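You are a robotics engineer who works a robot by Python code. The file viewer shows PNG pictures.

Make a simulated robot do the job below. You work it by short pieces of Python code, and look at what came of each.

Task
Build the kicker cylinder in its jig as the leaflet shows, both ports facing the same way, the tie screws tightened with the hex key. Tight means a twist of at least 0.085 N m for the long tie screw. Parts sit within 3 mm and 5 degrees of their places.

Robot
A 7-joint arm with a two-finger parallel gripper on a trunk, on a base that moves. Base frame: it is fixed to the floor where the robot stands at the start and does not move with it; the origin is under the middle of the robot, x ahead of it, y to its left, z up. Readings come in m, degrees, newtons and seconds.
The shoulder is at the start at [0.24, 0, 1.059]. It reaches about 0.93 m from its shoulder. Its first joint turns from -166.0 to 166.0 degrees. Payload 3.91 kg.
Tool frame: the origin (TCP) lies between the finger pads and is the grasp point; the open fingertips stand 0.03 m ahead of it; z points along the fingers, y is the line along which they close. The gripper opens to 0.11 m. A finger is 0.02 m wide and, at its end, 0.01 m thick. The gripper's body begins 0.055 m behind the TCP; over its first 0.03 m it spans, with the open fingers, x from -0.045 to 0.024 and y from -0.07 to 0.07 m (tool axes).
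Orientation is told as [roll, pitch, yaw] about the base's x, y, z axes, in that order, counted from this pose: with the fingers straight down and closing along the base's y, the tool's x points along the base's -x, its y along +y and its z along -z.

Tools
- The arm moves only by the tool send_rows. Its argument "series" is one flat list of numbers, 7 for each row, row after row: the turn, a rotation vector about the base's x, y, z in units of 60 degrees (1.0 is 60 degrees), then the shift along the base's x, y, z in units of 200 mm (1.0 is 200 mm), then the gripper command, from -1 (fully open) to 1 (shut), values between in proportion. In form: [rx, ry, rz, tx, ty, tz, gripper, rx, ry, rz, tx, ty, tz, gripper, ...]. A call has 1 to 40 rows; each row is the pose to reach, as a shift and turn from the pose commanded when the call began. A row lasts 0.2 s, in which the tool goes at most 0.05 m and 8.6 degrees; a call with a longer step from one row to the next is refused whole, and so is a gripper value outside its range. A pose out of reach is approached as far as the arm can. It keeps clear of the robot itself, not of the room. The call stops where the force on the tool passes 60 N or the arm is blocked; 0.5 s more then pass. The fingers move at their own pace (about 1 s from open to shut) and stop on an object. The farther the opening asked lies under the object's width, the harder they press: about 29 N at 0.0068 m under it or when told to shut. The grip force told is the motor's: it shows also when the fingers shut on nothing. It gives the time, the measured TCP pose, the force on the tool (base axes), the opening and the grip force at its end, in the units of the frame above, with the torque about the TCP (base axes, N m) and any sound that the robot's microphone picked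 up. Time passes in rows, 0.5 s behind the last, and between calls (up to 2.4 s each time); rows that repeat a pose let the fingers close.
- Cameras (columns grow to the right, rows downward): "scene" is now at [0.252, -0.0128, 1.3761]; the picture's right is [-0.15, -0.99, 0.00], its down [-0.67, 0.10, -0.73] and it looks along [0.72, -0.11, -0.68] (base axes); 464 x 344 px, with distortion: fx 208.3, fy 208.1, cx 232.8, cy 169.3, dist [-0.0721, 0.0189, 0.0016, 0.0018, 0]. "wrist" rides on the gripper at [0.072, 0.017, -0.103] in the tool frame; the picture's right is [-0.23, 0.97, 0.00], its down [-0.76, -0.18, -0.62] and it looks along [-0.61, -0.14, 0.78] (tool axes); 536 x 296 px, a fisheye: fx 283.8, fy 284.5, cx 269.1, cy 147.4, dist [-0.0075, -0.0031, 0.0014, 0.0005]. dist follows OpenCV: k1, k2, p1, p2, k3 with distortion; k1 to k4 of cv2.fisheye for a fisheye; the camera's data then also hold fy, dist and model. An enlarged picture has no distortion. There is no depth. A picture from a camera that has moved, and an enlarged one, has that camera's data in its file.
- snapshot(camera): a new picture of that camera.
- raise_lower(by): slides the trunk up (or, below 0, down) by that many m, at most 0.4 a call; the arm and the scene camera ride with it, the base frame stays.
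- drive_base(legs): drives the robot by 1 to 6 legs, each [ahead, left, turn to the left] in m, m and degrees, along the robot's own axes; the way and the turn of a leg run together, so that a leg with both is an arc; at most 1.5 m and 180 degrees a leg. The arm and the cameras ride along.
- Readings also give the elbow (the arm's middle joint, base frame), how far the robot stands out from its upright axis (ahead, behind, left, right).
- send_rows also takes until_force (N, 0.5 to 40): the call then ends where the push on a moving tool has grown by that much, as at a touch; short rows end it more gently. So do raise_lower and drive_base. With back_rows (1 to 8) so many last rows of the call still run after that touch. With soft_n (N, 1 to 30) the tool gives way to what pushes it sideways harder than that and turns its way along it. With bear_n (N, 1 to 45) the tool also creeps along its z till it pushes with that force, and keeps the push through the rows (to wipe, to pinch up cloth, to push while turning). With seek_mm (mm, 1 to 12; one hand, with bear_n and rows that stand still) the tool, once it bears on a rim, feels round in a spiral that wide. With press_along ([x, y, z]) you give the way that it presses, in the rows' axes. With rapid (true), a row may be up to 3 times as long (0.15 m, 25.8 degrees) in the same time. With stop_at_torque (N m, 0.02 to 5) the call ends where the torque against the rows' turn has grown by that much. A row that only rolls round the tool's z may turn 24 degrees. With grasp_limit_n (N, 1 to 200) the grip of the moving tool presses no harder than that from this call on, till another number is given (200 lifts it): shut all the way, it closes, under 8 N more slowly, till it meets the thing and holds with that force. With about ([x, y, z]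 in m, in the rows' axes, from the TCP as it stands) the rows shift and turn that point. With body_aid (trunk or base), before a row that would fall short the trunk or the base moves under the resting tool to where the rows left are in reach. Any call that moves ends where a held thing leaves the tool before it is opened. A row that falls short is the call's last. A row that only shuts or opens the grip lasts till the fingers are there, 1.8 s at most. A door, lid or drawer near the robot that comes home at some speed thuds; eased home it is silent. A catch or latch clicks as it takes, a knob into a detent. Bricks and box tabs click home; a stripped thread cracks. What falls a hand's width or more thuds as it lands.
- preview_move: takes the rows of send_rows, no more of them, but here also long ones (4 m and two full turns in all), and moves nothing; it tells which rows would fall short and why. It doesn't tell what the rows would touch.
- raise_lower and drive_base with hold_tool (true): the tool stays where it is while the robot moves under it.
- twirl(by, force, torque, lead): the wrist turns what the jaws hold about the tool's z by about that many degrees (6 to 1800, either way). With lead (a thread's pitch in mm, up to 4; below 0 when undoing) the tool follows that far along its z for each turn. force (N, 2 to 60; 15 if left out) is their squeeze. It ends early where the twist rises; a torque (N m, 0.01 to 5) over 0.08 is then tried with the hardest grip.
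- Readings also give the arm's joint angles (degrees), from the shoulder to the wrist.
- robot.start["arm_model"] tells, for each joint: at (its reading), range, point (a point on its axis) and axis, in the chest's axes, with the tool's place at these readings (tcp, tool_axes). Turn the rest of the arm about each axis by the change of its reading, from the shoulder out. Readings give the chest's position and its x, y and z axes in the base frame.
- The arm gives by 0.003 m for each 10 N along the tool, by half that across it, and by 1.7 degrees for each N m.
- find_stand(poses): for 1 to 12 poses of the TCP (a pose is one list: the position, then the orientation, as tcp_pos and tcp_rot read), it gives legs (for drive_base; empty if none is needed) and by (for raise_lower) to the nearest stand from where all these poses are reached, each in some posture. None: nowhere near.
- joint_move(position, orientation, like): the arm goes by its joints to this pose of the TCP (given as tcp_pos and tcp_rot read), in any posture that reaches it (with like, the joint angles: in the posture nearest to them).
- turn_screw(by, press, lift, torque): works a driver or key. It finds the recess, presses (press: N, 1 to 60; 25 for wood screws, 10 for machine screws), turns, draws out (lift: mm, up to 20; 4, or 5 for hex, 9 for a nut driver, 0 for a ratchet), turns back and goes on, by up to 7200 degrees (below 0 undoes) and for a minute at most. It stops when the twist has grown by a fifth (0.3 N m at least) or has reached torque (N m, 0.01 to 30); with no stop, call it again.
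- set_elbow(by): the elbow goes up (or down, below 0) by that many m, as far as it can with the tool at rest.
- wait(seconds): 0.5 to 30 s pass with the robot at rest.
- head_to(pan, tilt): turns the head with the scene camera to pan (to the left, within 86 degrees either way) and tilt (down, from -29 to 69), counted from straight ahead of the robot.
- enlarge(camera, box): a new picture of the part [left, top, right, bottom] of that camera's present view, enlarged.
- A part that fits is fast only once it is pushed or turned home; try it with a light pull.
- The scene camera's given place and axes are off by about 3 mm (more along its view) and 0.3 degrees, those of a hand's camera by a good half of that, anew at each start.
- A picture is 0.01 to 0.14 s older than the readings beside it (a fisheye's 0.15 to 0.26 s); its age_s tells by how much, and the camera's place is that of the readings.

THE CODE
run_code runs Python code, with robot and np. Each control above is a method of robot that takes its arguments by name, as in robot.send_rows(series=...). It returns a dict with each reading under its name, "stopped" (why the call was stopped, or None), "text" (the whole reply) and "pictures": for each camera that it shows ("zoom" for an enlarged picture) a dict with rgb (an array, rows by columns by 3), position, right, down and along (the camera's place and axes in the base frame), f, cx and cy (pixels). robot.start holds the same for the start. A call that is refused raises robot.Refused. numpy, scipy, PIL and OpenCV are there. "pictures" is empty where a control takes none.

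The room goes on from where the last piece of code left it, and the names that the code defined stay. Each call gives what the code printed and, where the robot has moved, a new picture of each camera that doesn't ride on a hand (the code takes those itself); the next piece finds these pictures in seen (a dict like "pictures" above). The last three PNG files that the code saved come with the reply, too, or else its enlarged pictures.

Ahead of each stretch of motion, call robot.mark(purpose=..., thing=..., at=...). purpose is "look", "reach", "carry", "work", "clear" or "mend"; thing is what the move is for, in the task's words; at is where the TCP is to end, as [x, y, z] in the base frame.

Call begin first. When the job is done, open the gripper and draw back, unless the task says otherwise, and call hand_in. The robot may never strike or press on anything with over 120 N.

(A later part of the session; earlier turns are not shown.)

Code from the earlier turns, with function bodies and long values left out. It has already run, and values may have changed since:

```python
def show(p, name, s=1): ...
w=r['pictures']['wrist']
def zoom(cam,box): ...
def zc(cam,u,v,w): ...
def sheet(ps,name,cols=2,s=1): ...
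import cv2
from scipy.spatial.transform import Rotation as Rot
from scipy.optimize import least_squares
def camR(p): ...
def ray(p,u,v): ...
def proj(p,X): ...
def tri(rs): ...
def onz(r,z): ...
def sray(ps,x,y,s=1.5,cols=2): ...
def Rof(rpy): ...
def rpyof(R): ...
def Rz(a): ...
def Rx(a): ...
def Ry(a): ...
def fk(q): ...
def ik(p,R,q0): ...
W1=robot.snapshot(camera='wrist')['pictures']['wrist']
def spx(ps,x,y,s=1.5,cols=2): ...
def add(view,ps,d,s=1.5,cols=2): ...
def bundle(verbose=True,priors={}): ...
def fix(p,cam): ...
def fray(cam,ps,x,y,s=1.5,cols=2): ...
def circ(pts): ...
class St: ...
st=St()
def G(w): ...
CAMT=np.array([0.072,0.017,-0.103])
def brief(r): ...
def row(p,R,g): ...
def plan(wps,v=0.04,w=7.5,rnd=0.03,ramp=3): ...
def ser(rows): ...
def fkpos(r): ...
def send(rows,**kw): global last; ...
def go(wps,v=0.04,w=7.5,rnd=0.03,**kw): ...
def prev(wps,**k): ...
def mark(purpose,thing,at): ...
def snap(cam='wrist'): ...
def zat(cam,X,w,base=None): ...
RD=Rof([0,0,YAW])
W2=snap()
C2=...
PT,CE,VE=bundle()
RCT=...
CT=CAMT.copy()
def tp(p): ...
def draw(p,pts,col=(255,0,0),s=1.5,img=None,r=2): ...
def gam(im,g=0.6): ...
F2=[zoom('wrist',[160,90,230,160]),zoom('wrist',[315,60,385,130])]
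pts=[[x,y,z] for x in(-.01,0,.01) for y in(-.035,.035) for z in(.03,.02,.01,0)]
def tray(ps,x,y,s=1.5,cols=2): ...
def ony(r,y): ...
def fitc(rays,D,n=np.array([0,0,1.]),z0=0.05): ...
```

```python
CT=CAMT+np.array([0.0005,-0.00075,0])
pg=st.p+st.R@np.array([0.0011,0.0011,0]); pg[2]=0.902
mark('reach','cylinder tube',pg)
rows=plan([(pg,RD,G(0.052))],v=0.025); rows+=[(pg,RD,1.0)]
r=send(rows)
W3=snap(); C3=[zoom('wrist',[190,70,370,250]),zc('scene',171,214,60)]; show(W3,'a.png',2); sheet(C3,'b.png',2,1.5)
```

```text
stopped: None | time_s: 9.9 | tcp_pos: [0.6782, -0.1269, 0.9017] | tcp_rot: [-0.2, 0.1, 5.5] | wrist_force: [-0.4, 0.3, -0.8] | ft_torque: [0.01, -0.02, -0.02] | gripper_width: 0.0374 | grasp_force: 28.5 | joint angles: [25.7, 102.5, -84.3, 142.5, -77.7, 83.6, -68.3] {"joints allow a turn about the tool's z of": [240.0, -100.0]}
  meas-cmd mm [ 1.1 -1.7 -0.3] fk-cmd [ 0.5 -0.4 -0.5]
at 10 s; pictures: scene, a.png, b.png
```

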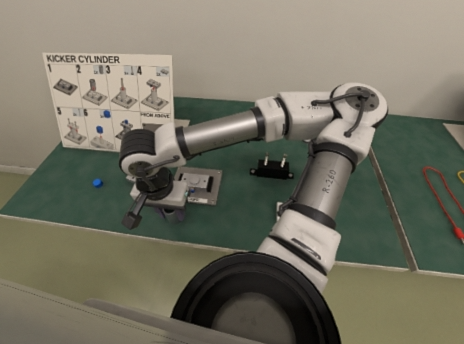

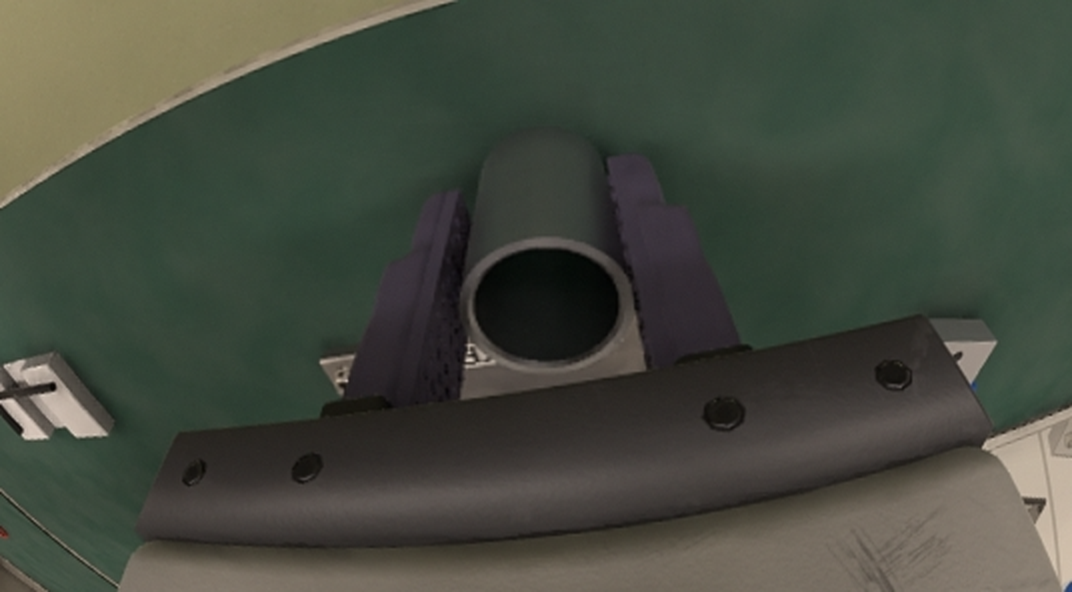

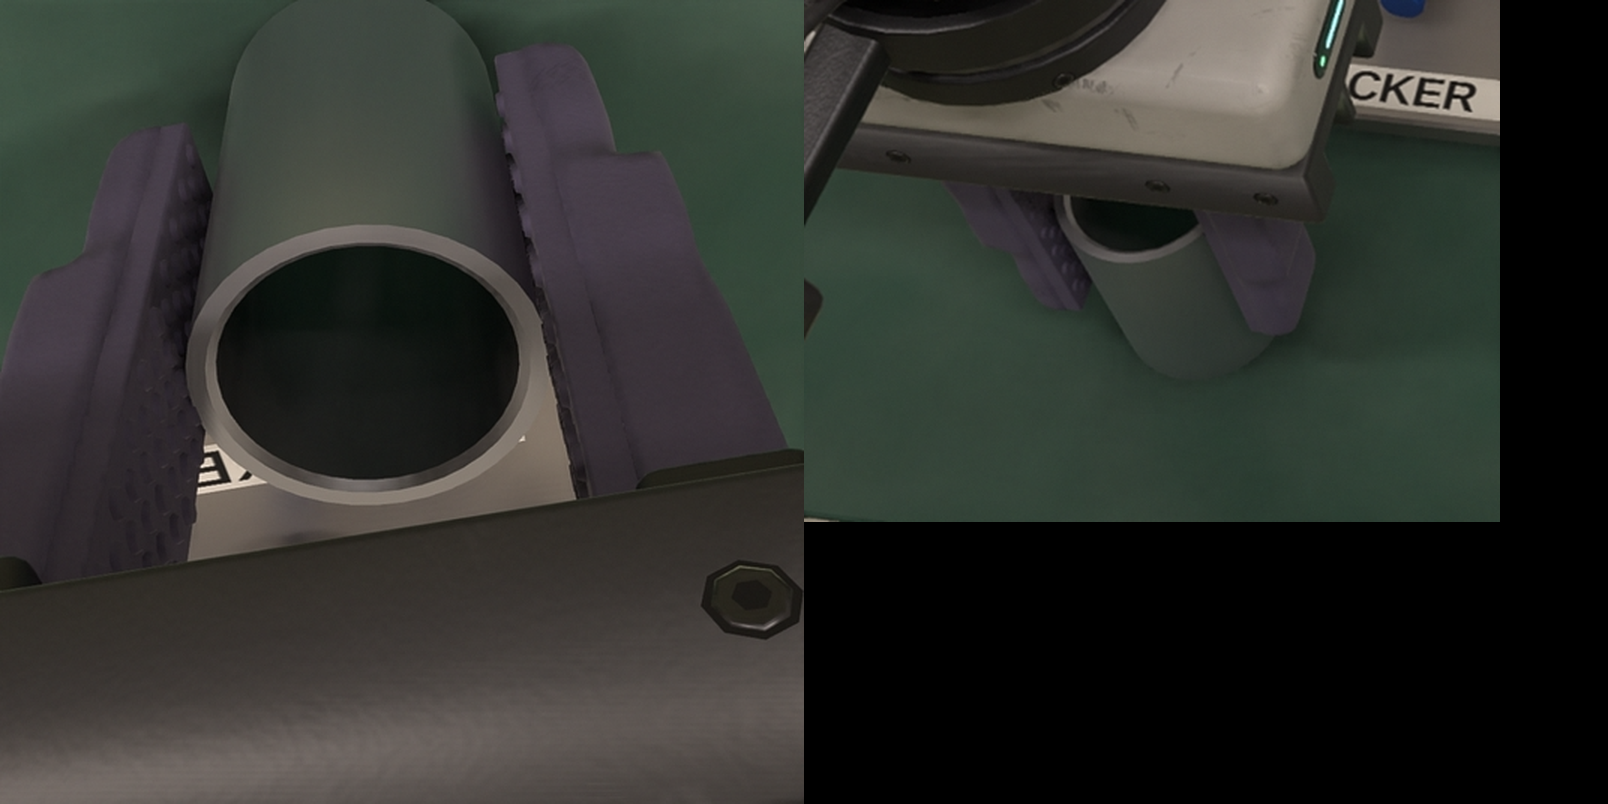

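```python
print(fitc([tray(C3,*a) for a in[(186,364),(366,224),(547,364),(366,504)]],.038,z0=0))
print(fitc([tray(C3,*a) for a in[(217,362),(368,244),(519,362),(368,479)]],.032,z0=0))
J=np.array([0.792,-0.1438])
mark('carry','cylinder tube',[*J,0.931])
r=go([([pg[0],pg[1],0.965],),([J[0]-0.005,J[1],0.968],),([*J,0.952],)],v=0.035)
W4=snap(); C4=[zoom('wrist',[195,0,345,150]),zoom('wrist',[190,60,370,240])]; sheet(C4,'b.png',2,1.5)
D4=[zc('scene',196,183,50)]; sheet(D4,'a.png',1,2)
```

```text
(array([-0.0051, -0.    , -0.0098]), array([-0.12,  0.13, -0.12,  0.11]))
(array([-0.005 ,  0.0002, -0.0089]), array([-0.1 ,  0.11, -0.1 ,  0.09]))
stopped: None | time_s: 12.0 | tcp_pos: [0.7935, -0.1439, 0.9507] | tcp_rot: [-0.2, 0.1, 5.6] | wrist_force: [-0.1, 0.0, -1.7] | ft_torque: [0.0, 0.0, 0.0] | gripper_width: 0.0374 | grasp_force: 28.5 | joint angles: [33.4, 101.1, -79.1, 127.1, -74.4, 91.9, -90.0] {"joints allow a turn about the tool's z of": [270.0, -80.0]}
  meas-cmd mm [ 1.5 -0.1 -1.3] fk-cmd [ 0.2  0.2 -1.9]
at 12 s; pictures: scene, b.png, a.png
```

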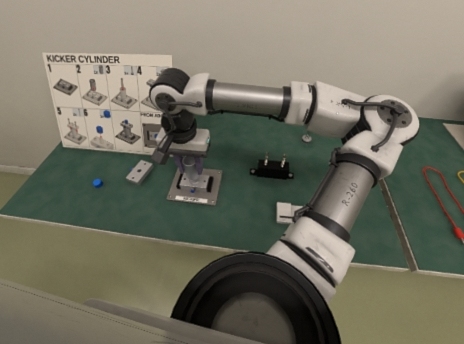

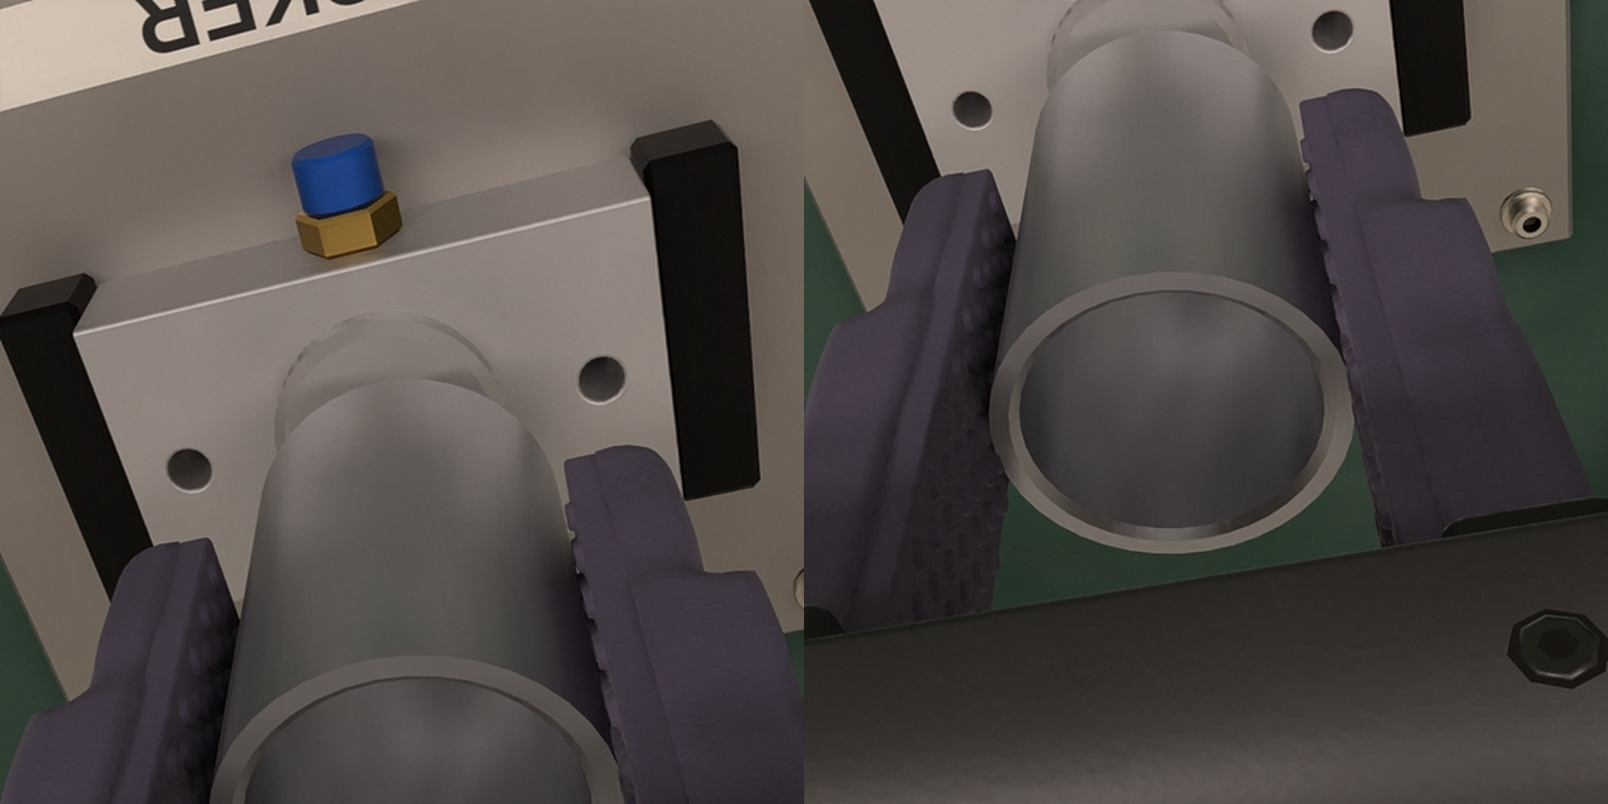

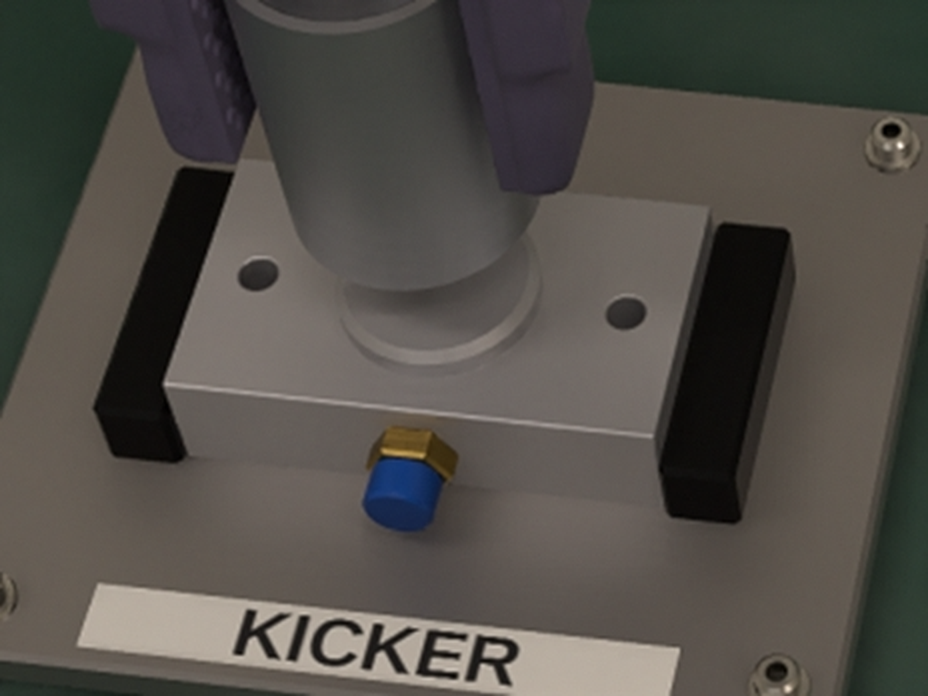

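```python
C4b=[zoom('wrist',[195,0,345,150]),zoom('wrist',[190,60,370,240])]
print(C4[0]['position'],C4b[0]['position'],[(p['f'],p['cx'],p['cy']) for p in C4b])
g=lambda p:cv2.cvtColor(p['rgb'],cv2.COLOR_RGB2GRAY).astype(np.float32)
print('shift',cv2.phaseCorrelate(g(C4[0])[:250],g(C4b[0])[:250]))
top,_=fitc([tray(C4,*a) for a in[(989,412),(1170,271),(1353,412),(1171,553)]],.038,z0=0); print(top,_)
print(fitc([tray(C4,*a) for a in[(1019,410),(1172,290),(1325,410),(1172,528)]],.032,z0=0))
print('bottom',circ([onz(tray(C4,*a),top[2]+.06) for a in[(403,379),(300,421),(500,406),(268,472),(548,468)]]))
for z in(.068,.070,.072,.074):
    a,b=onz(tray(C4,189.5,470),z),onz(tray(C4,601.5,380),z); print(z,(a+b)/2,np.linalg.norm(a-b),np.degrees(np.arctan2(b[0]-a[0],b[1]-a[1])))
def ring(c,D,n=36): 
    t=np.linspace(0,2*np.pi,n,endpoint=False); return np.array(c)+D/2*np.c_[np.cos(t),np.sin(t),0*t]
pts=np.r_[ring(top,.038),ring(top+[0,0,.06],.038)]
sheet([gam(draw(tp(p),pts,r=1.5),.8) for p in C4b],'a.png',2)
```

```text
[ 0.7192 -0.1336  1.0533] [ 0.7192 -0.1336  1.0533] [(893.5, 264.5, 526.5), (780.4, 233.0, 259.5)]
shift ((-0.011608349958692088, -0.009037893078399861), 0.9758230916341146)
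[-0.005  0.    -0.01 ] [-0.11  0.12 -0.11  0.1 ]
(array([-0.0045,  0.0003, -0.0095]), array([-0.1 ,  0.1 , -0.1 ,  0.09]))
bottom (array([-0.0047, -0.0003]), np.float64(0.03714882310659184))
0.068 [ 0.0005 -0.0013  0.068 ] 0.056730883585089945 -0.2323952554014847
0.07 [-0.0003 -0.0015  0.07  ] 0.05739440269134831 -0.23239525540147285
0.072 [-0.0012 -0.0017  0.072 ] 0.058057921797606674 -0.232395255401475
0.074 [-0.002  -0.0019  0.074 ] 0.058721440903865045 -0.23239525540147707
at 12 s; pictures: a.png
```

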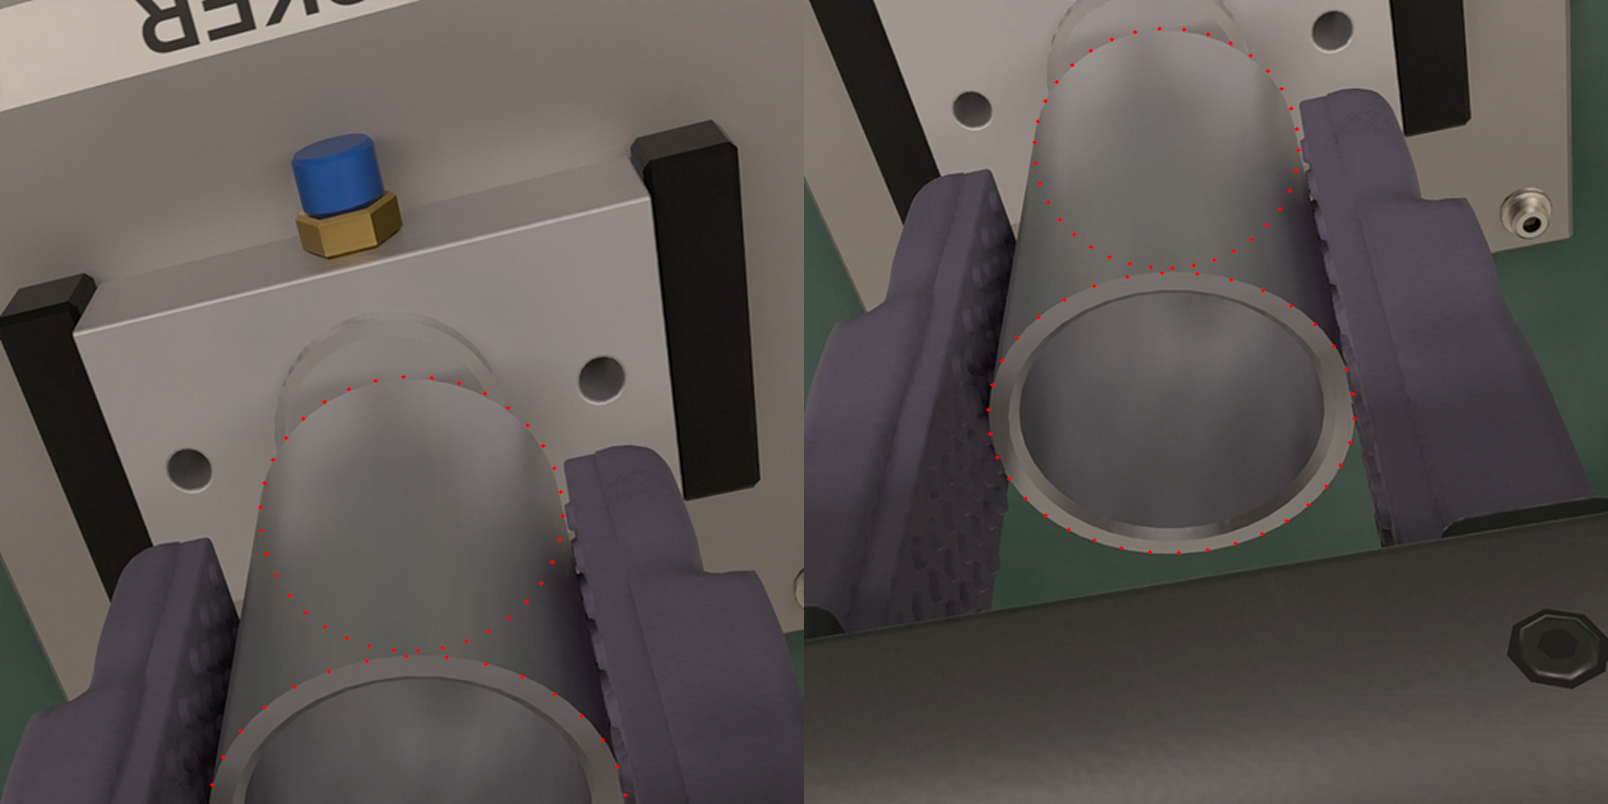

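```python
p0=st.p.copy(); pt=p0+st.R@np.array([0.0043,-0.0013,0])
JC=(p0+st.R@np.array([-0.0008,-0.0016,0.071]))  # base cap centre in command coordinates
print(JC)
mark('carry','cylinder tube',pt-[0,0,.021])
rows=[(pt-[0,0,d],RD,1.0) for d in(.005,.009,.012,.014,.016,.018,.020,.022,.024,.026)]
r=send(rows,until_force=8)
print(r['text'])
C5=[zoom('wrist',[195,20,345,170]),zoom('wrist',[190,60,370,240])]; sheet(C5,'b.png',2,1.5)
sheet([zc('scene',196,183,50)],'a.png',1,2)
```

```text
[ 0.7929 -0.1453  0.881 ]
stopped: stopped in row 10: the force on the tool changed by as much as was asked; the commanded pose now lies on the row's line, as far along as the tool got | time_s: 14.8 | tcp_pos: [0.7883, -0.1467, 0.9295] | tcp_rot: [-0.1, 0.0, 5.5] | wrist_force: [0.6, -0.4, 0.7] | ft_torque: [0.0, -0.01, 0.03] | gripper_width: 0.0374 | grasp_force: 29.4 | joint angles: [33.7, 99.8, -81.6, 129.0, -77.1, 90.3, -89.1] {"joints allow a turn about the tool's z of": [270.0, -80.0], 'stopped in row 10': "the force on the tool changed by as much as was asked; the commanded pose now lies on the row's line, as far along as the tool got"}
  (command re-read from the measured pose)
time_s: 14.8
tcp_pos: [0.7883, -0.1467, 0.9295]
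tcp_rot: [-0.1, 0.0, 5.5]
wrist_force: [0.6, -0.4, 0.7]
ft_torque: [0.0, -0.01, 0.03]
gripper_width: 0.0374
grasp_force: 29.4
joint angles: [33.7, 99.8, -81.6, 129.0, -77.1, 90.3, -89.1]
elbow: [0.7962, -0.5088, 1.1277]
joints allow a turn about the tool's z of: [270.0, -80.0]
trunk travel left (down, up): [-0.573, 0.109]
robot x, y, heading: [0.2427, -0.3417, 0.6]
stands out: [0.629, 0.34, 0.34, 0.34]
chest position: [0.3791, -0.3429, 1.0582]
chest axes: [[1.0, 0.0083, 0.0], [-0.0083, 1.0, 0.0], [0.0, 0.0, 1.0]]
head pan, tilt: [12.0, 52.0]
stopped in row 10: the force on the tool changed by as much as was asked; the commanded pose now lies on the row's line, as far along as the tool got
at 15 s; pictures: scene, b.png, a.png
```

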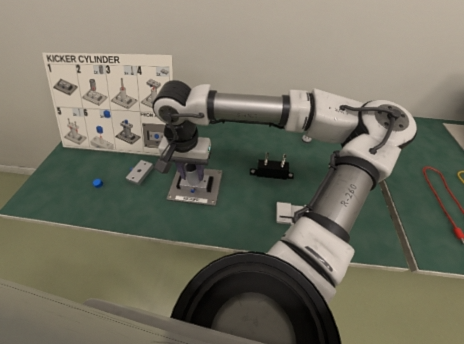

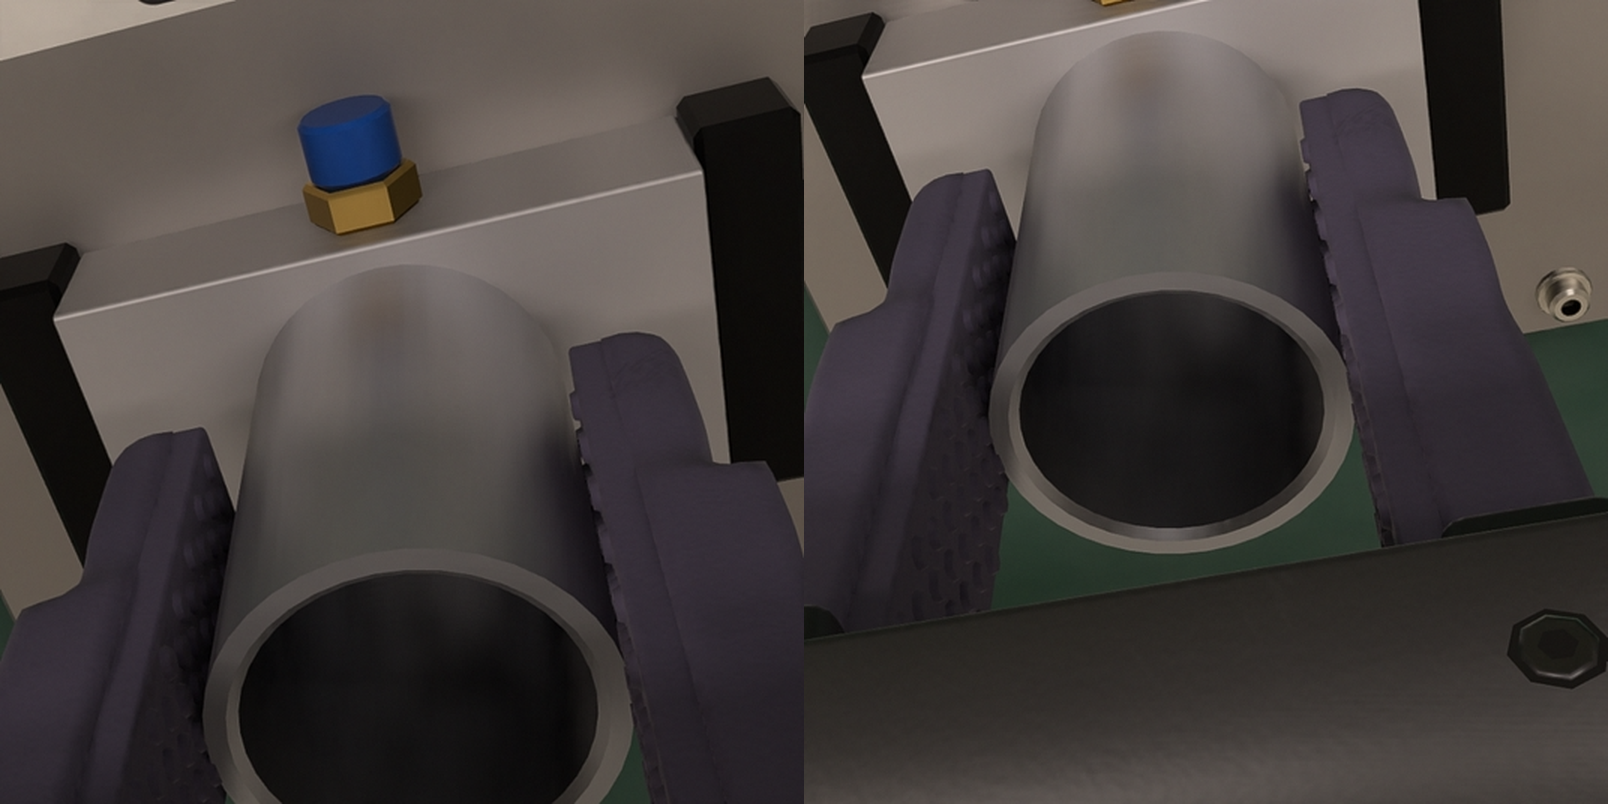

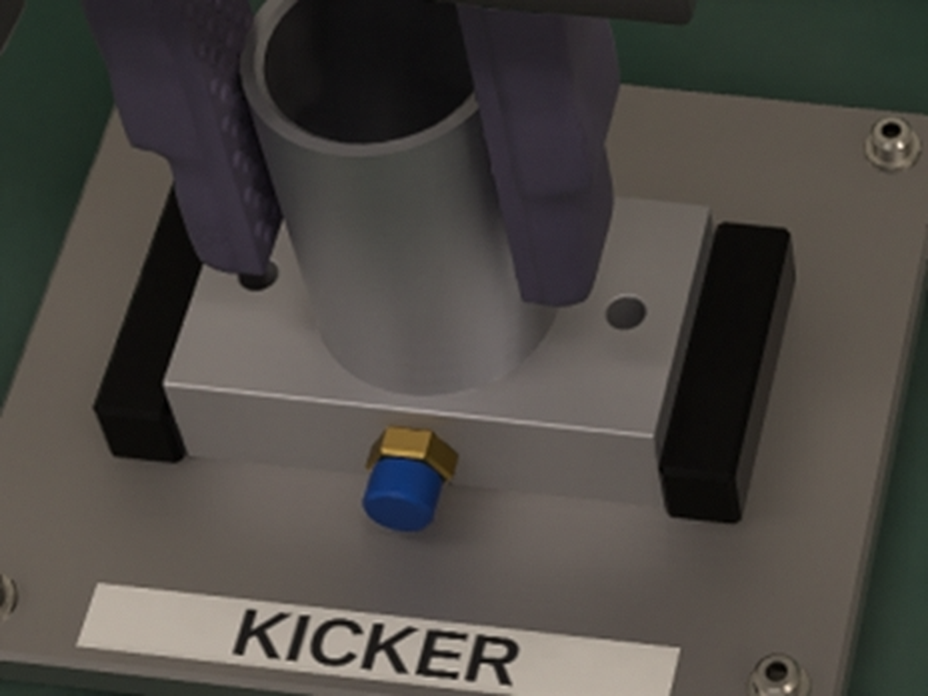

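```python
for z in(.05,.052): print(z,np.linalg.norm(onz(tray(C5,54,321),z)-onz(tray(C5,703,172),z)))
print('ref',np.linalg.norm(onz(tray(C4,74,335),.071)-onz(tray(C4,650,197),.071)))
st.p=np.array([pt[0],pt[1],0.9303]); p0=st.p.copy()
mark('clear','cylinder tube',p0+[0,0,.07])
send([(p0,RD,G(.06))])
RP=Rof([0,0,-35]); rod=np.array([1.0595,-0.461,0.94])
wp=[(p0+[0,0,.09],RD),([rod[0]-.01,rod[1]+.01,1.02],RP,G(.045)),([rod[0],rod[1],0.99],RP,G(.04))]
prev(wp)
mark('reach','piston with rod',rod+[0,0,.004])
r=go(wp)
W6=snap(); C6=[zat('wrist',rod-[0,0,.04],130,W6),zat('wrist',rod,60,W6)]; sheet(C6,'b.png',2,1.5)
```

```text
0.05 0.07567653066283406
0.052 0.07666576635777306
ref 0.07523803990772002
stopped: None | time_s: 15.5 | tcp_pos: [0.7875, -0.1458, 0.9291] | tcp_rot: [-0.2, 0.0, 5.6] | wrist_force: [0.6, -0.2, -0.1] | ft_torque: [-0.01, -0.01, 0.04] | gripper_width: 0.0604 | grasp_force: 0.0 | joint angles: [33.5, 99.9, -81.6, 128.9, -77.1, 90.3, -88.9] {'mean force': [0.38, -0.88, 0.56], "joints allow a turn about the tool's z of": [270.0, -80.0]}
  meas-cmd mm [-0.3 -0.3 -1.2] fk-cmd [-0.3  1.3 -0.6]
16 every row is in reach
stopped: None | time_s: 19.4 | tcp_pos: [1.059, -0.464, 0.9914] | tcp_rot: [0.1, -0.2, -34.9] | wrist_force: [0.2, 0.2, -0.4] | ft_torque: [-0.01, -0.04, 0.0] | gripper_width: 0.0393 | grasp_force: 0.1 | joint angles: [51.7, 101.7, -83.5, 77.1, -80.0, 98.8, -117.9] {"joints allow a turn about the tool's z of": [300.0, -50.0]}
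  meas-cmd mm [-0.5 -3.   1.4] fk-cmd [-1.5 -1.6  1.3]
at 19 s; pictures: scene, b.png
```

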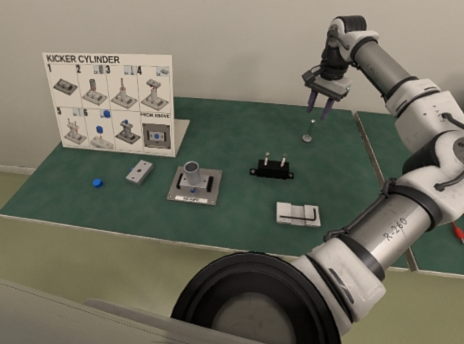

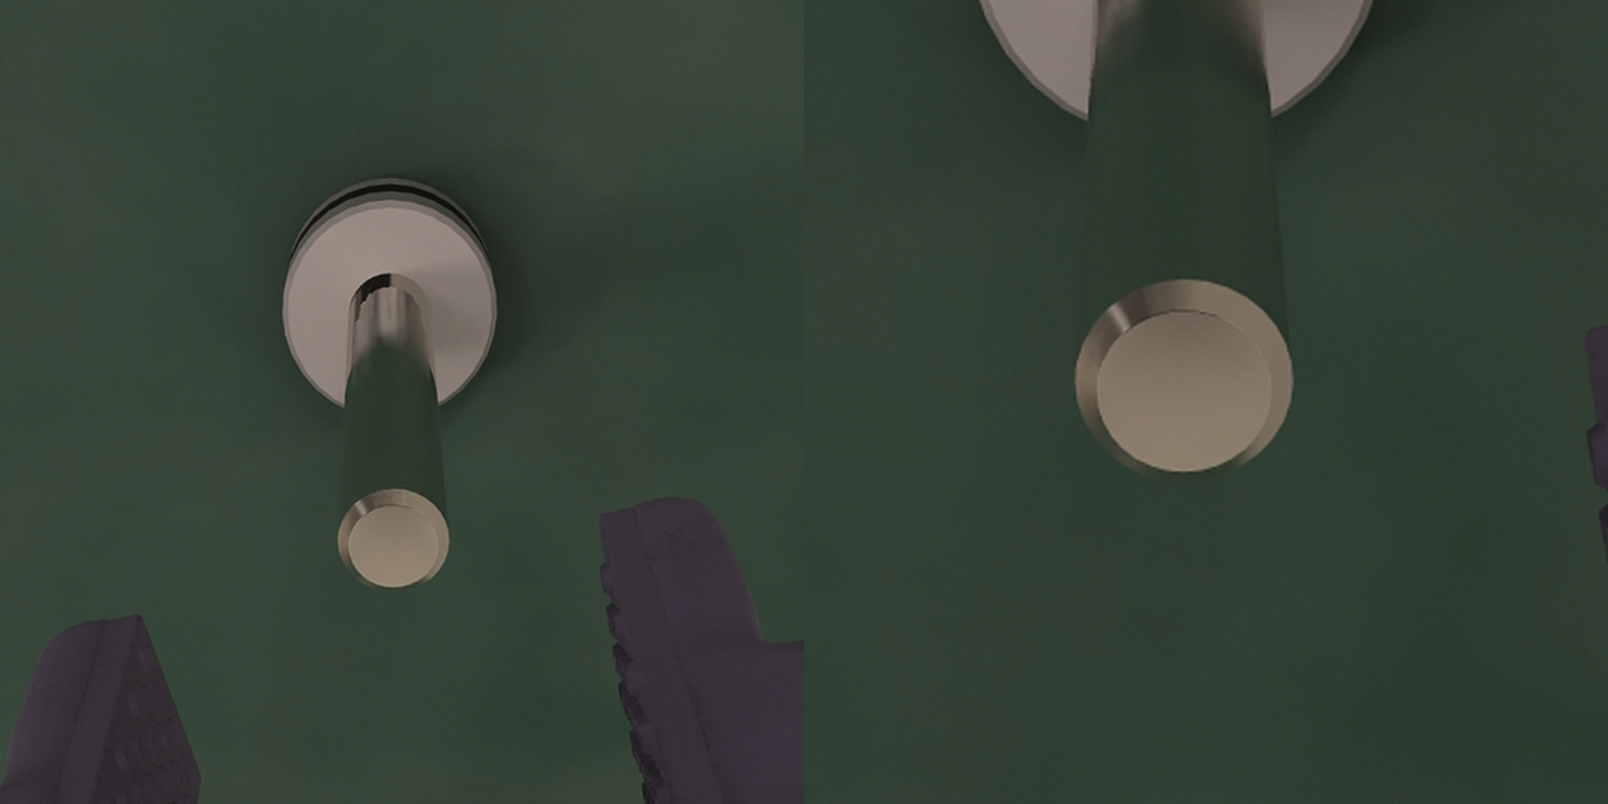

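```python
C6b=[zat('wrist',rod-[0,0,.04],130,W6),zat('wrist',rod,60,W6)]
print('shift',cv2.phaseCorrelate(g(C6[1])[100:400,100:400],g(C6b[1])[100:400,100:400]),C6[1]['position'],C6b[1]['position'])
print(fitc([tray(C6,*a) for a in[(1075,380),(1184,279),(1293,380),(1240,462),(1125,461)]],.012))
print(fitc([tray(C6,*a) for a in[(282,310),(390,199),(497,310),(343,408),(439,407)]],.0316,z0=.12))
for z in(.049,.051,.053): print(z,onz(tray(C6,1184,391),z))
sheet(C6b,'b.png',2,1.5)
```

```text
shift ((0.009619217124395618, 0.013342262206123223), 0.9274419861687554) [ 1.0082 -0.407   1.0935] [ 1.0082 -0.407   1.0935]
(array([0.0003, 0.0009, 0.0518]), array([ 0.07, -0.07,  0.07, -0.04, -0.03]))
(array([0.0004, 0.0009, 0.1267]), array([-0.01,  0.03, -0.05, -0.04,  0.07]))
0.049 [0.0009 0.0011 0.049 ]
0.051 [-0.      0.0009  0.051 ]
0.053 [-0.001   0.0007  0.053 ]
at 19 s; pictures: b.png
```

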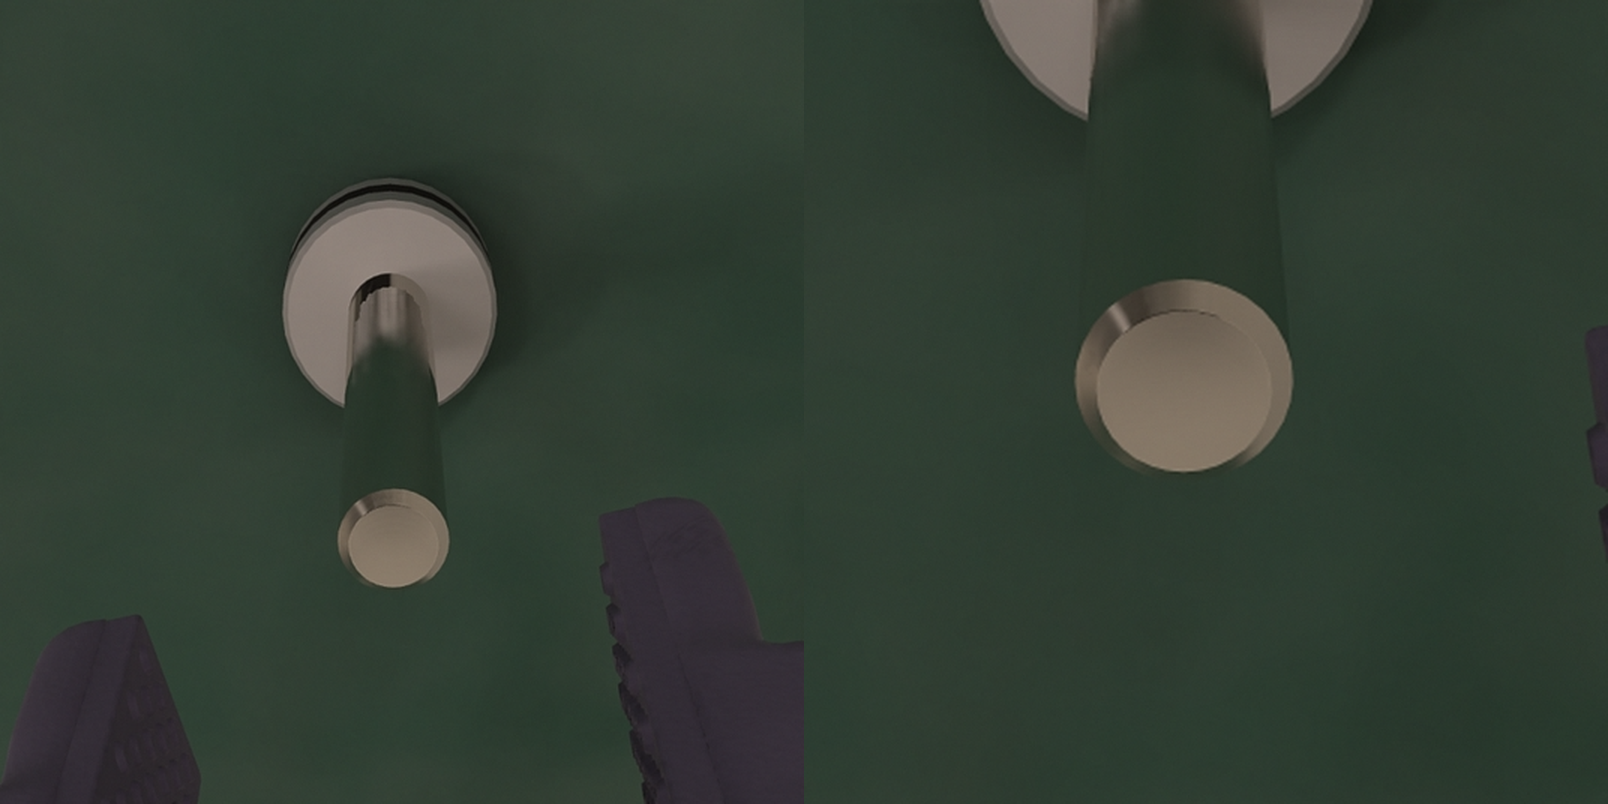

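```python
pg=st.p+st.R@np.array([0.0003,0.0009,0.0476])
mark('reach','piston with rod',pg)
rows=plan([(pg,RP,G(0.024))],v=0.02)+[(pg,RP,G(.018)),(pg,RP,G(.013)),(pg,RP,1.0)]
r=send(rows)
C7=[zoom('wrist',[190,20,360,190]),zoom('wrist',[230,100,320,190])]; sheet(C7,'b.png',2,1.5)
D7=[zc('scene',195,176,50)]; sheet(D7,'a.png',1,2)
```

```text
stopped: None | time_s: 21.8 | tcp_pos: [1.0601, -0.4601, 0.9419] | tcp_rot: [0.0, -0.2, -34.9] | wrist_force: [0.7, 0.5, 0.5] | ft_torque: [0.01, 0.01, 0.0] | gripper_width: 0.0115 | grasp_force: 29.2 | joint angles: [52.1, 98.1, -86.5, 79.5, -82.8, 94.9, -116.6] {'mean force': [-0.19, -0.19, 0.25], "joints allow a turn about the tool's z of": [300.0, -50.0]}
  meas-cmd mm [ 0.3 -0.  -0.5] fk-cmd [-0.  -0.  -1.4]
at 22 s; pictures: scene, b.png, a.png
```

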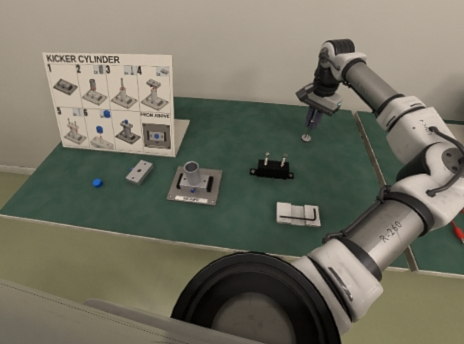

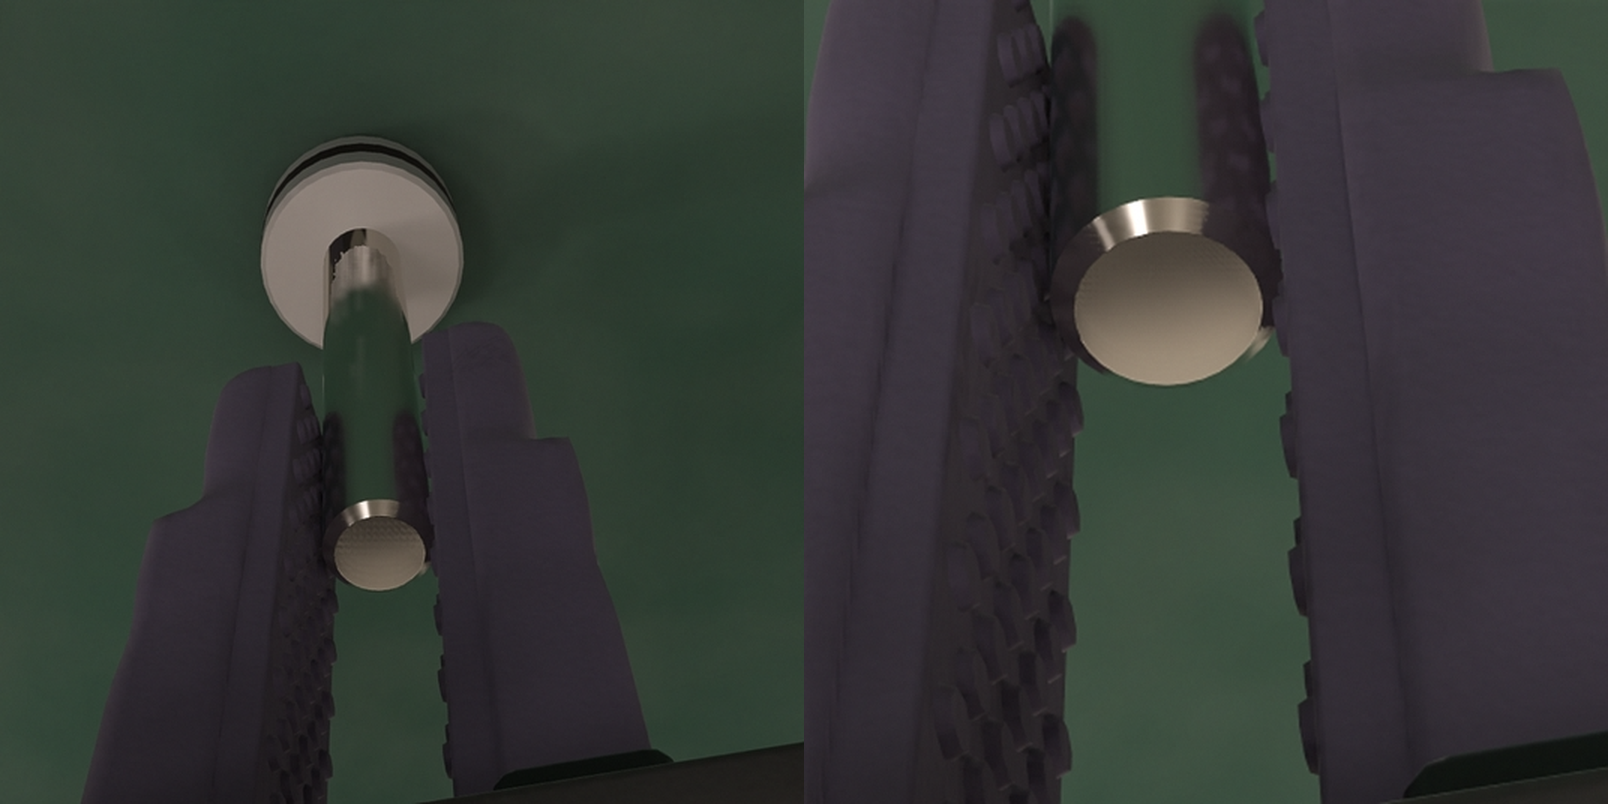

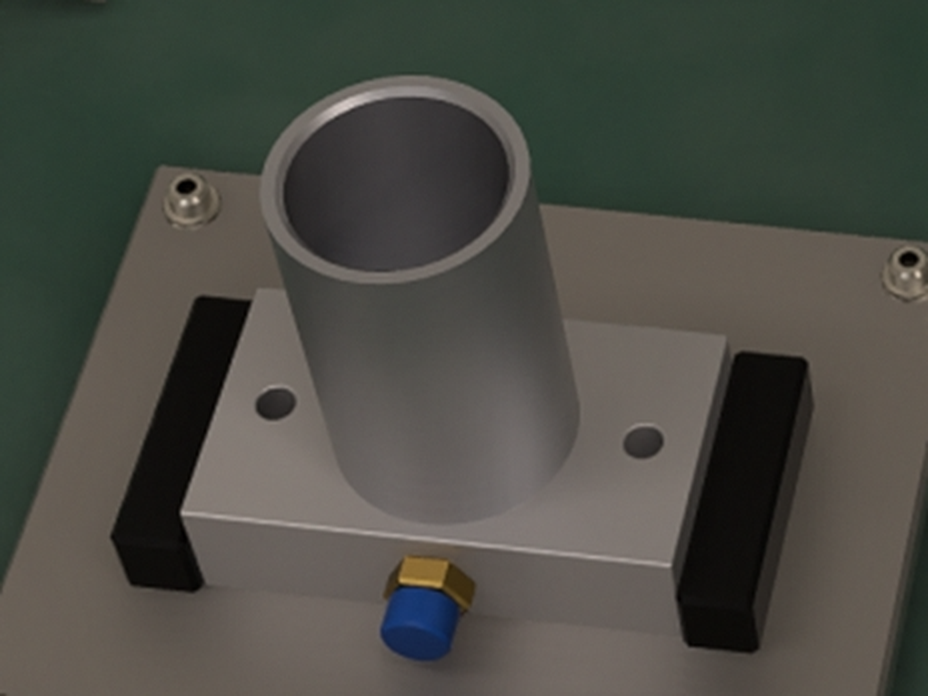

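```python
print(fitc([tray(C7,*a) for a in[(261,260),(362,160),(463,260),(323,350),(412,343)]],.0316,z0=.08))
print(fitc([tray(C7,*a) for a in[(1075,311),(1170,231),(1263,306),(1167,385)]],.0096,z0=.0))
J=np.array([0.7929,-0.1455])
mark('carry','piston with rod',[*J,0.976])
r=go([([pg[0]-.005,pg[1]+.005,1.07],),([J[0]+.003,J[1]-.003,1.07],),([*J,1.044],)],rnd=.04)
W8=snap(); C8=[zoom('wrist',[207,15,327,135]),zoom('wrist',[230,100,320,190])]; sheet(C8,'b.png',2,1.5)
D8=[zc('scene',193,163,40)]; sheet(D8,'a.png',1,2)
```

```text
(array([-0.0002, -0.0023,  0.0772]), array([-0.17,  0.1 , -0.04,  0.2 , -0.1 ]))
(array([-0.0001,  0.0002, -0.0007]), array([-0.03,  0.03, -0.03,  0.03]))
stopped: None | time_s: 25.5 | tcp_pos: [0.7943, -0.1465, 1.0428] | tcp_rot: [-0.1, 0.0, -35.0] | wrist_force: [-0.3, 0.4, -0.1] | ft_torque: [-0.01, -0.02, 0.03] | gripper_width: 0.0114 | grasp_force: 29.0 | joint angles: [34.7, 110.7, -69.6, 120.8, -61.9, 95.8, -53.3] {"joints allow a turn about the tool's z of": [230.0, -120.0]}
  meas-cmd mm [ 1.4 -1.  -1.2] fk-cmd [0.2 0.8 0.2]
at 25 s; pictures: scene, b.png, a.png
```

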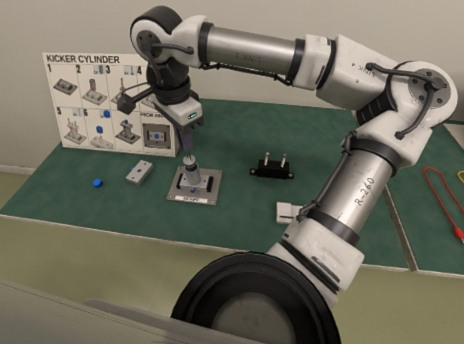

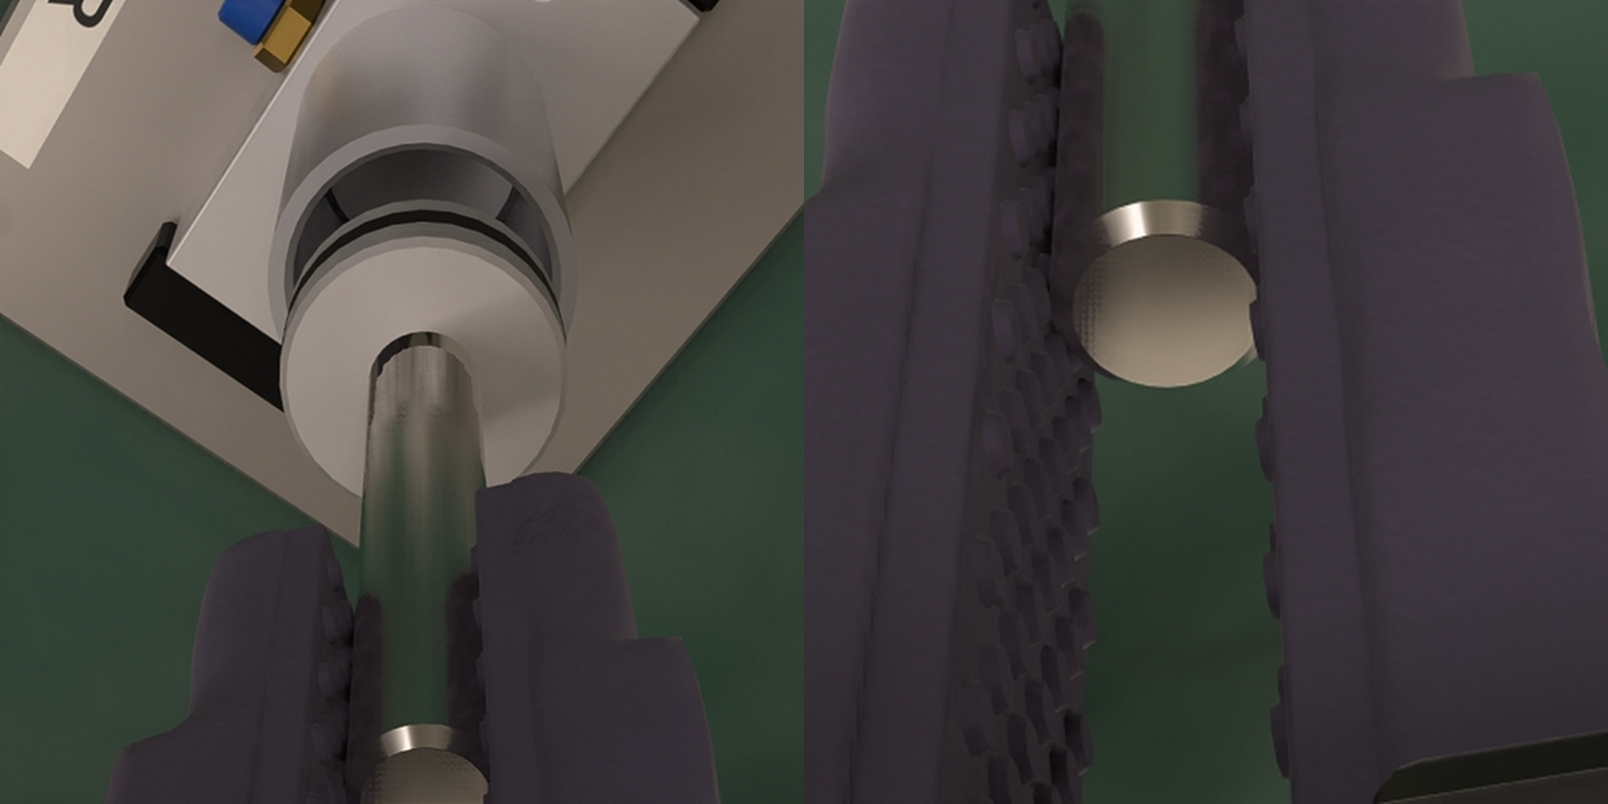

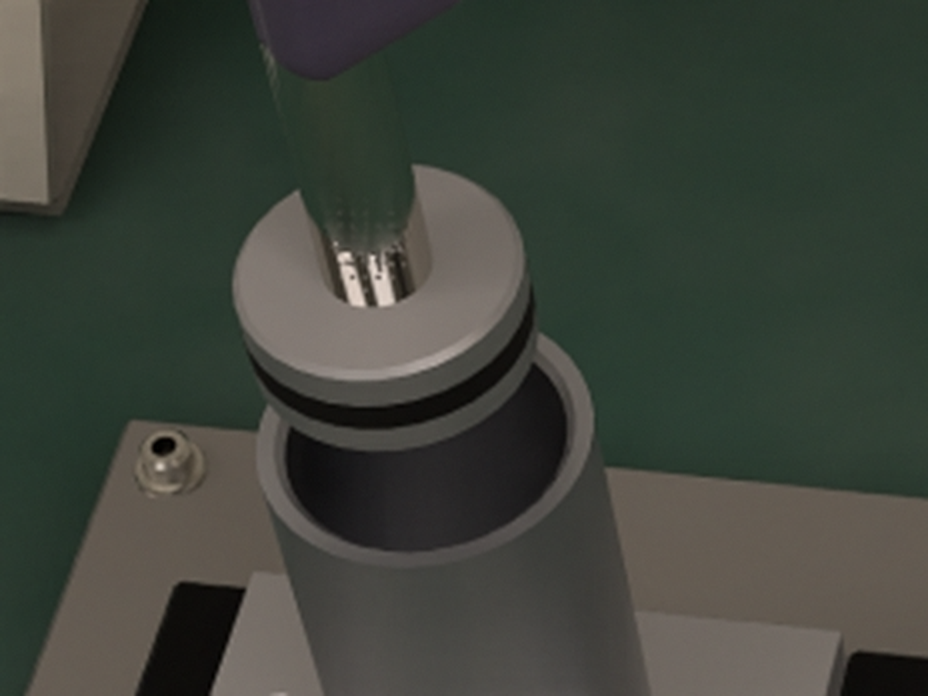

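```python
C8b=[zoom('wrist',[207,15,327,135]),zoom('wrist',[230,100,320,190])]
print('shift',cv2.phaseCorrelate(g(C8[0])[:130],g(C8b[0])[:130]))
from scipy.ndimage import map_coordinates,gaussian_filter
def edgefit(p,c,D,arcs,n=(0,0,1.),win=4,fixz=False,fitD=False,sign=0,it=3):
    # refine a circle (centre c, diameter D) on image edges; arcs in degrees; sign +1: brighter outside
    im=gaussian_filter(p['rgb'].astype(float).mean(2),0.7); c=np.array(c,float); n=np.array(n,float)
    e1=np.cross([0,1.,0],n);e1/=np.linalg.norm(e1);e2=np.cross(n,e1)
    t=np.radians(np.concatenate([np.arange(a,b,3.) for a,b in arcs])); U=np.outer(np.cos(t),e1)+np.outer(np.sin(t),e2)
    for k in range(it):
        a=proj(p,c+D/2*U); b=proj(p,c+D/2*1.02*U); nn=(b-a)/np.linalg.norm(b-a,axis=1)[:,None]
        s=np.arange(-win,win+.01,.1); Q=a[:,None]+s[None,:,None]*nn[:,None]
        I=map_coordinates(im,[Q[...,1],Q[...,0]],order=3,mode='nearest'); dI=np.gradient(I,axis=1); dI=np.abs(dI) if sign==0 else sign*dI
        E=Q[np.arange(len(t)),dI.argmax(1)]; rs=[ray(p,*e) for e in E]; o=rs[0][0]; d=np.array([r_[1] for r_ in rs])
        def un(x): return c+1e-3*(x[0]*e1+x[1]*e2+(0 if fixz else x[2])*n),D+(1e-3*x[2] if fixz and fitD else 0)
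        def f(x):
            cc,DD=un(x); X=o+d*(((cc-o)@n)/(d@n))[:,None]; return 1000*(np.linalg.norm(X-cc,axis=1)-DD/2)
        so=least_squares(f,np.zeros(3),loss='cauchy',f_scale=.08); c,D=un(so.x); win=max(1.5,win*.6)
    return c,D,round(float(np.median(np.abs(so.fun))),3)
c1,_=fitc([tray(C8,*a) for a in[(280,372),(425,222),(567,372),(358,497),(522,476)]],.0316,z0=.08); print(c1,_)
c2,_=fitc([tray(C8,*a) for a in[(267,287),(422,124),(577,287),(312,173),(532,173)]],.038,z0=.1); print(c2,_)
c3,_=fitc([tray(C8,*a) for a in[(293,272),(422,143),(553,272),(330,184),(515,184)]],.032,z0=.1); print(c3,_)
print(edgefit(tp(C8b[0]),c3,.032,[(-75,100)],sign=1))
print(edgefit(tp(C8b[0]),[c3[0],c3[1],.1045],.032,[(-75,100)],sign=1,fixz=True,fitD=True,win=6))
print(fitc([tray(C8,*a) for a in[(1073,313),(1168,234),(1100,364),(1165,387),(1235,258)]],.0098,z0=.0))
print('scene',circ([onz(fray('s',D8,*a,s=2,cols=1),.9398) for a in[(257,455),(410,567),(595,420),(300,535),(545,510)]]),circ([onz(fray('s',D8,*a,s=2,cols=1),.9398+c2[2]-c1[2]) for a in[(233,285),(360,381),(526,258),(420,164),(290,195)]]))
pts=np.r_[ring(c1,.0316),ring(c2,.038)]
sheet([gam(draw(tp(C8b[0]),pts,s=2,r=1.5),.8)],'a.png',1)
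```

```text
shift ((0.00859968008268197, 0.5072604111031467), 0.9819413199509777)
[0.0015 0.0005 0.0746] [-0.37  0.35 -0.43  0.19  0.22]
[-0.0006 -0.      0.1067] [ 0.02  0.18  0.04 -0.11 -0.14]
[-0.0001  0.0002  0.1083] [-0.    0.13  0.05 -0.05 -0.13]
(array([-0.0003,  0.0001,  0.11  ]), 0.032, 0.115)
(array([0.0003, 0.0002, 0.1045]), np.float64(0.03361676743572268), 0.011)
(array([-0.002 , -0.0003,  0.0018]), array([-0.  ,  0.02, -0.01,  0.02, -0.02]))
scene (array([ 0.7928, -0.1439]), np.float64(0.0379731027069721)) (array([ 0.7896, -0.1452]), np.float64(0.031183931970687053))
at 25 s; pictures: a.png
```

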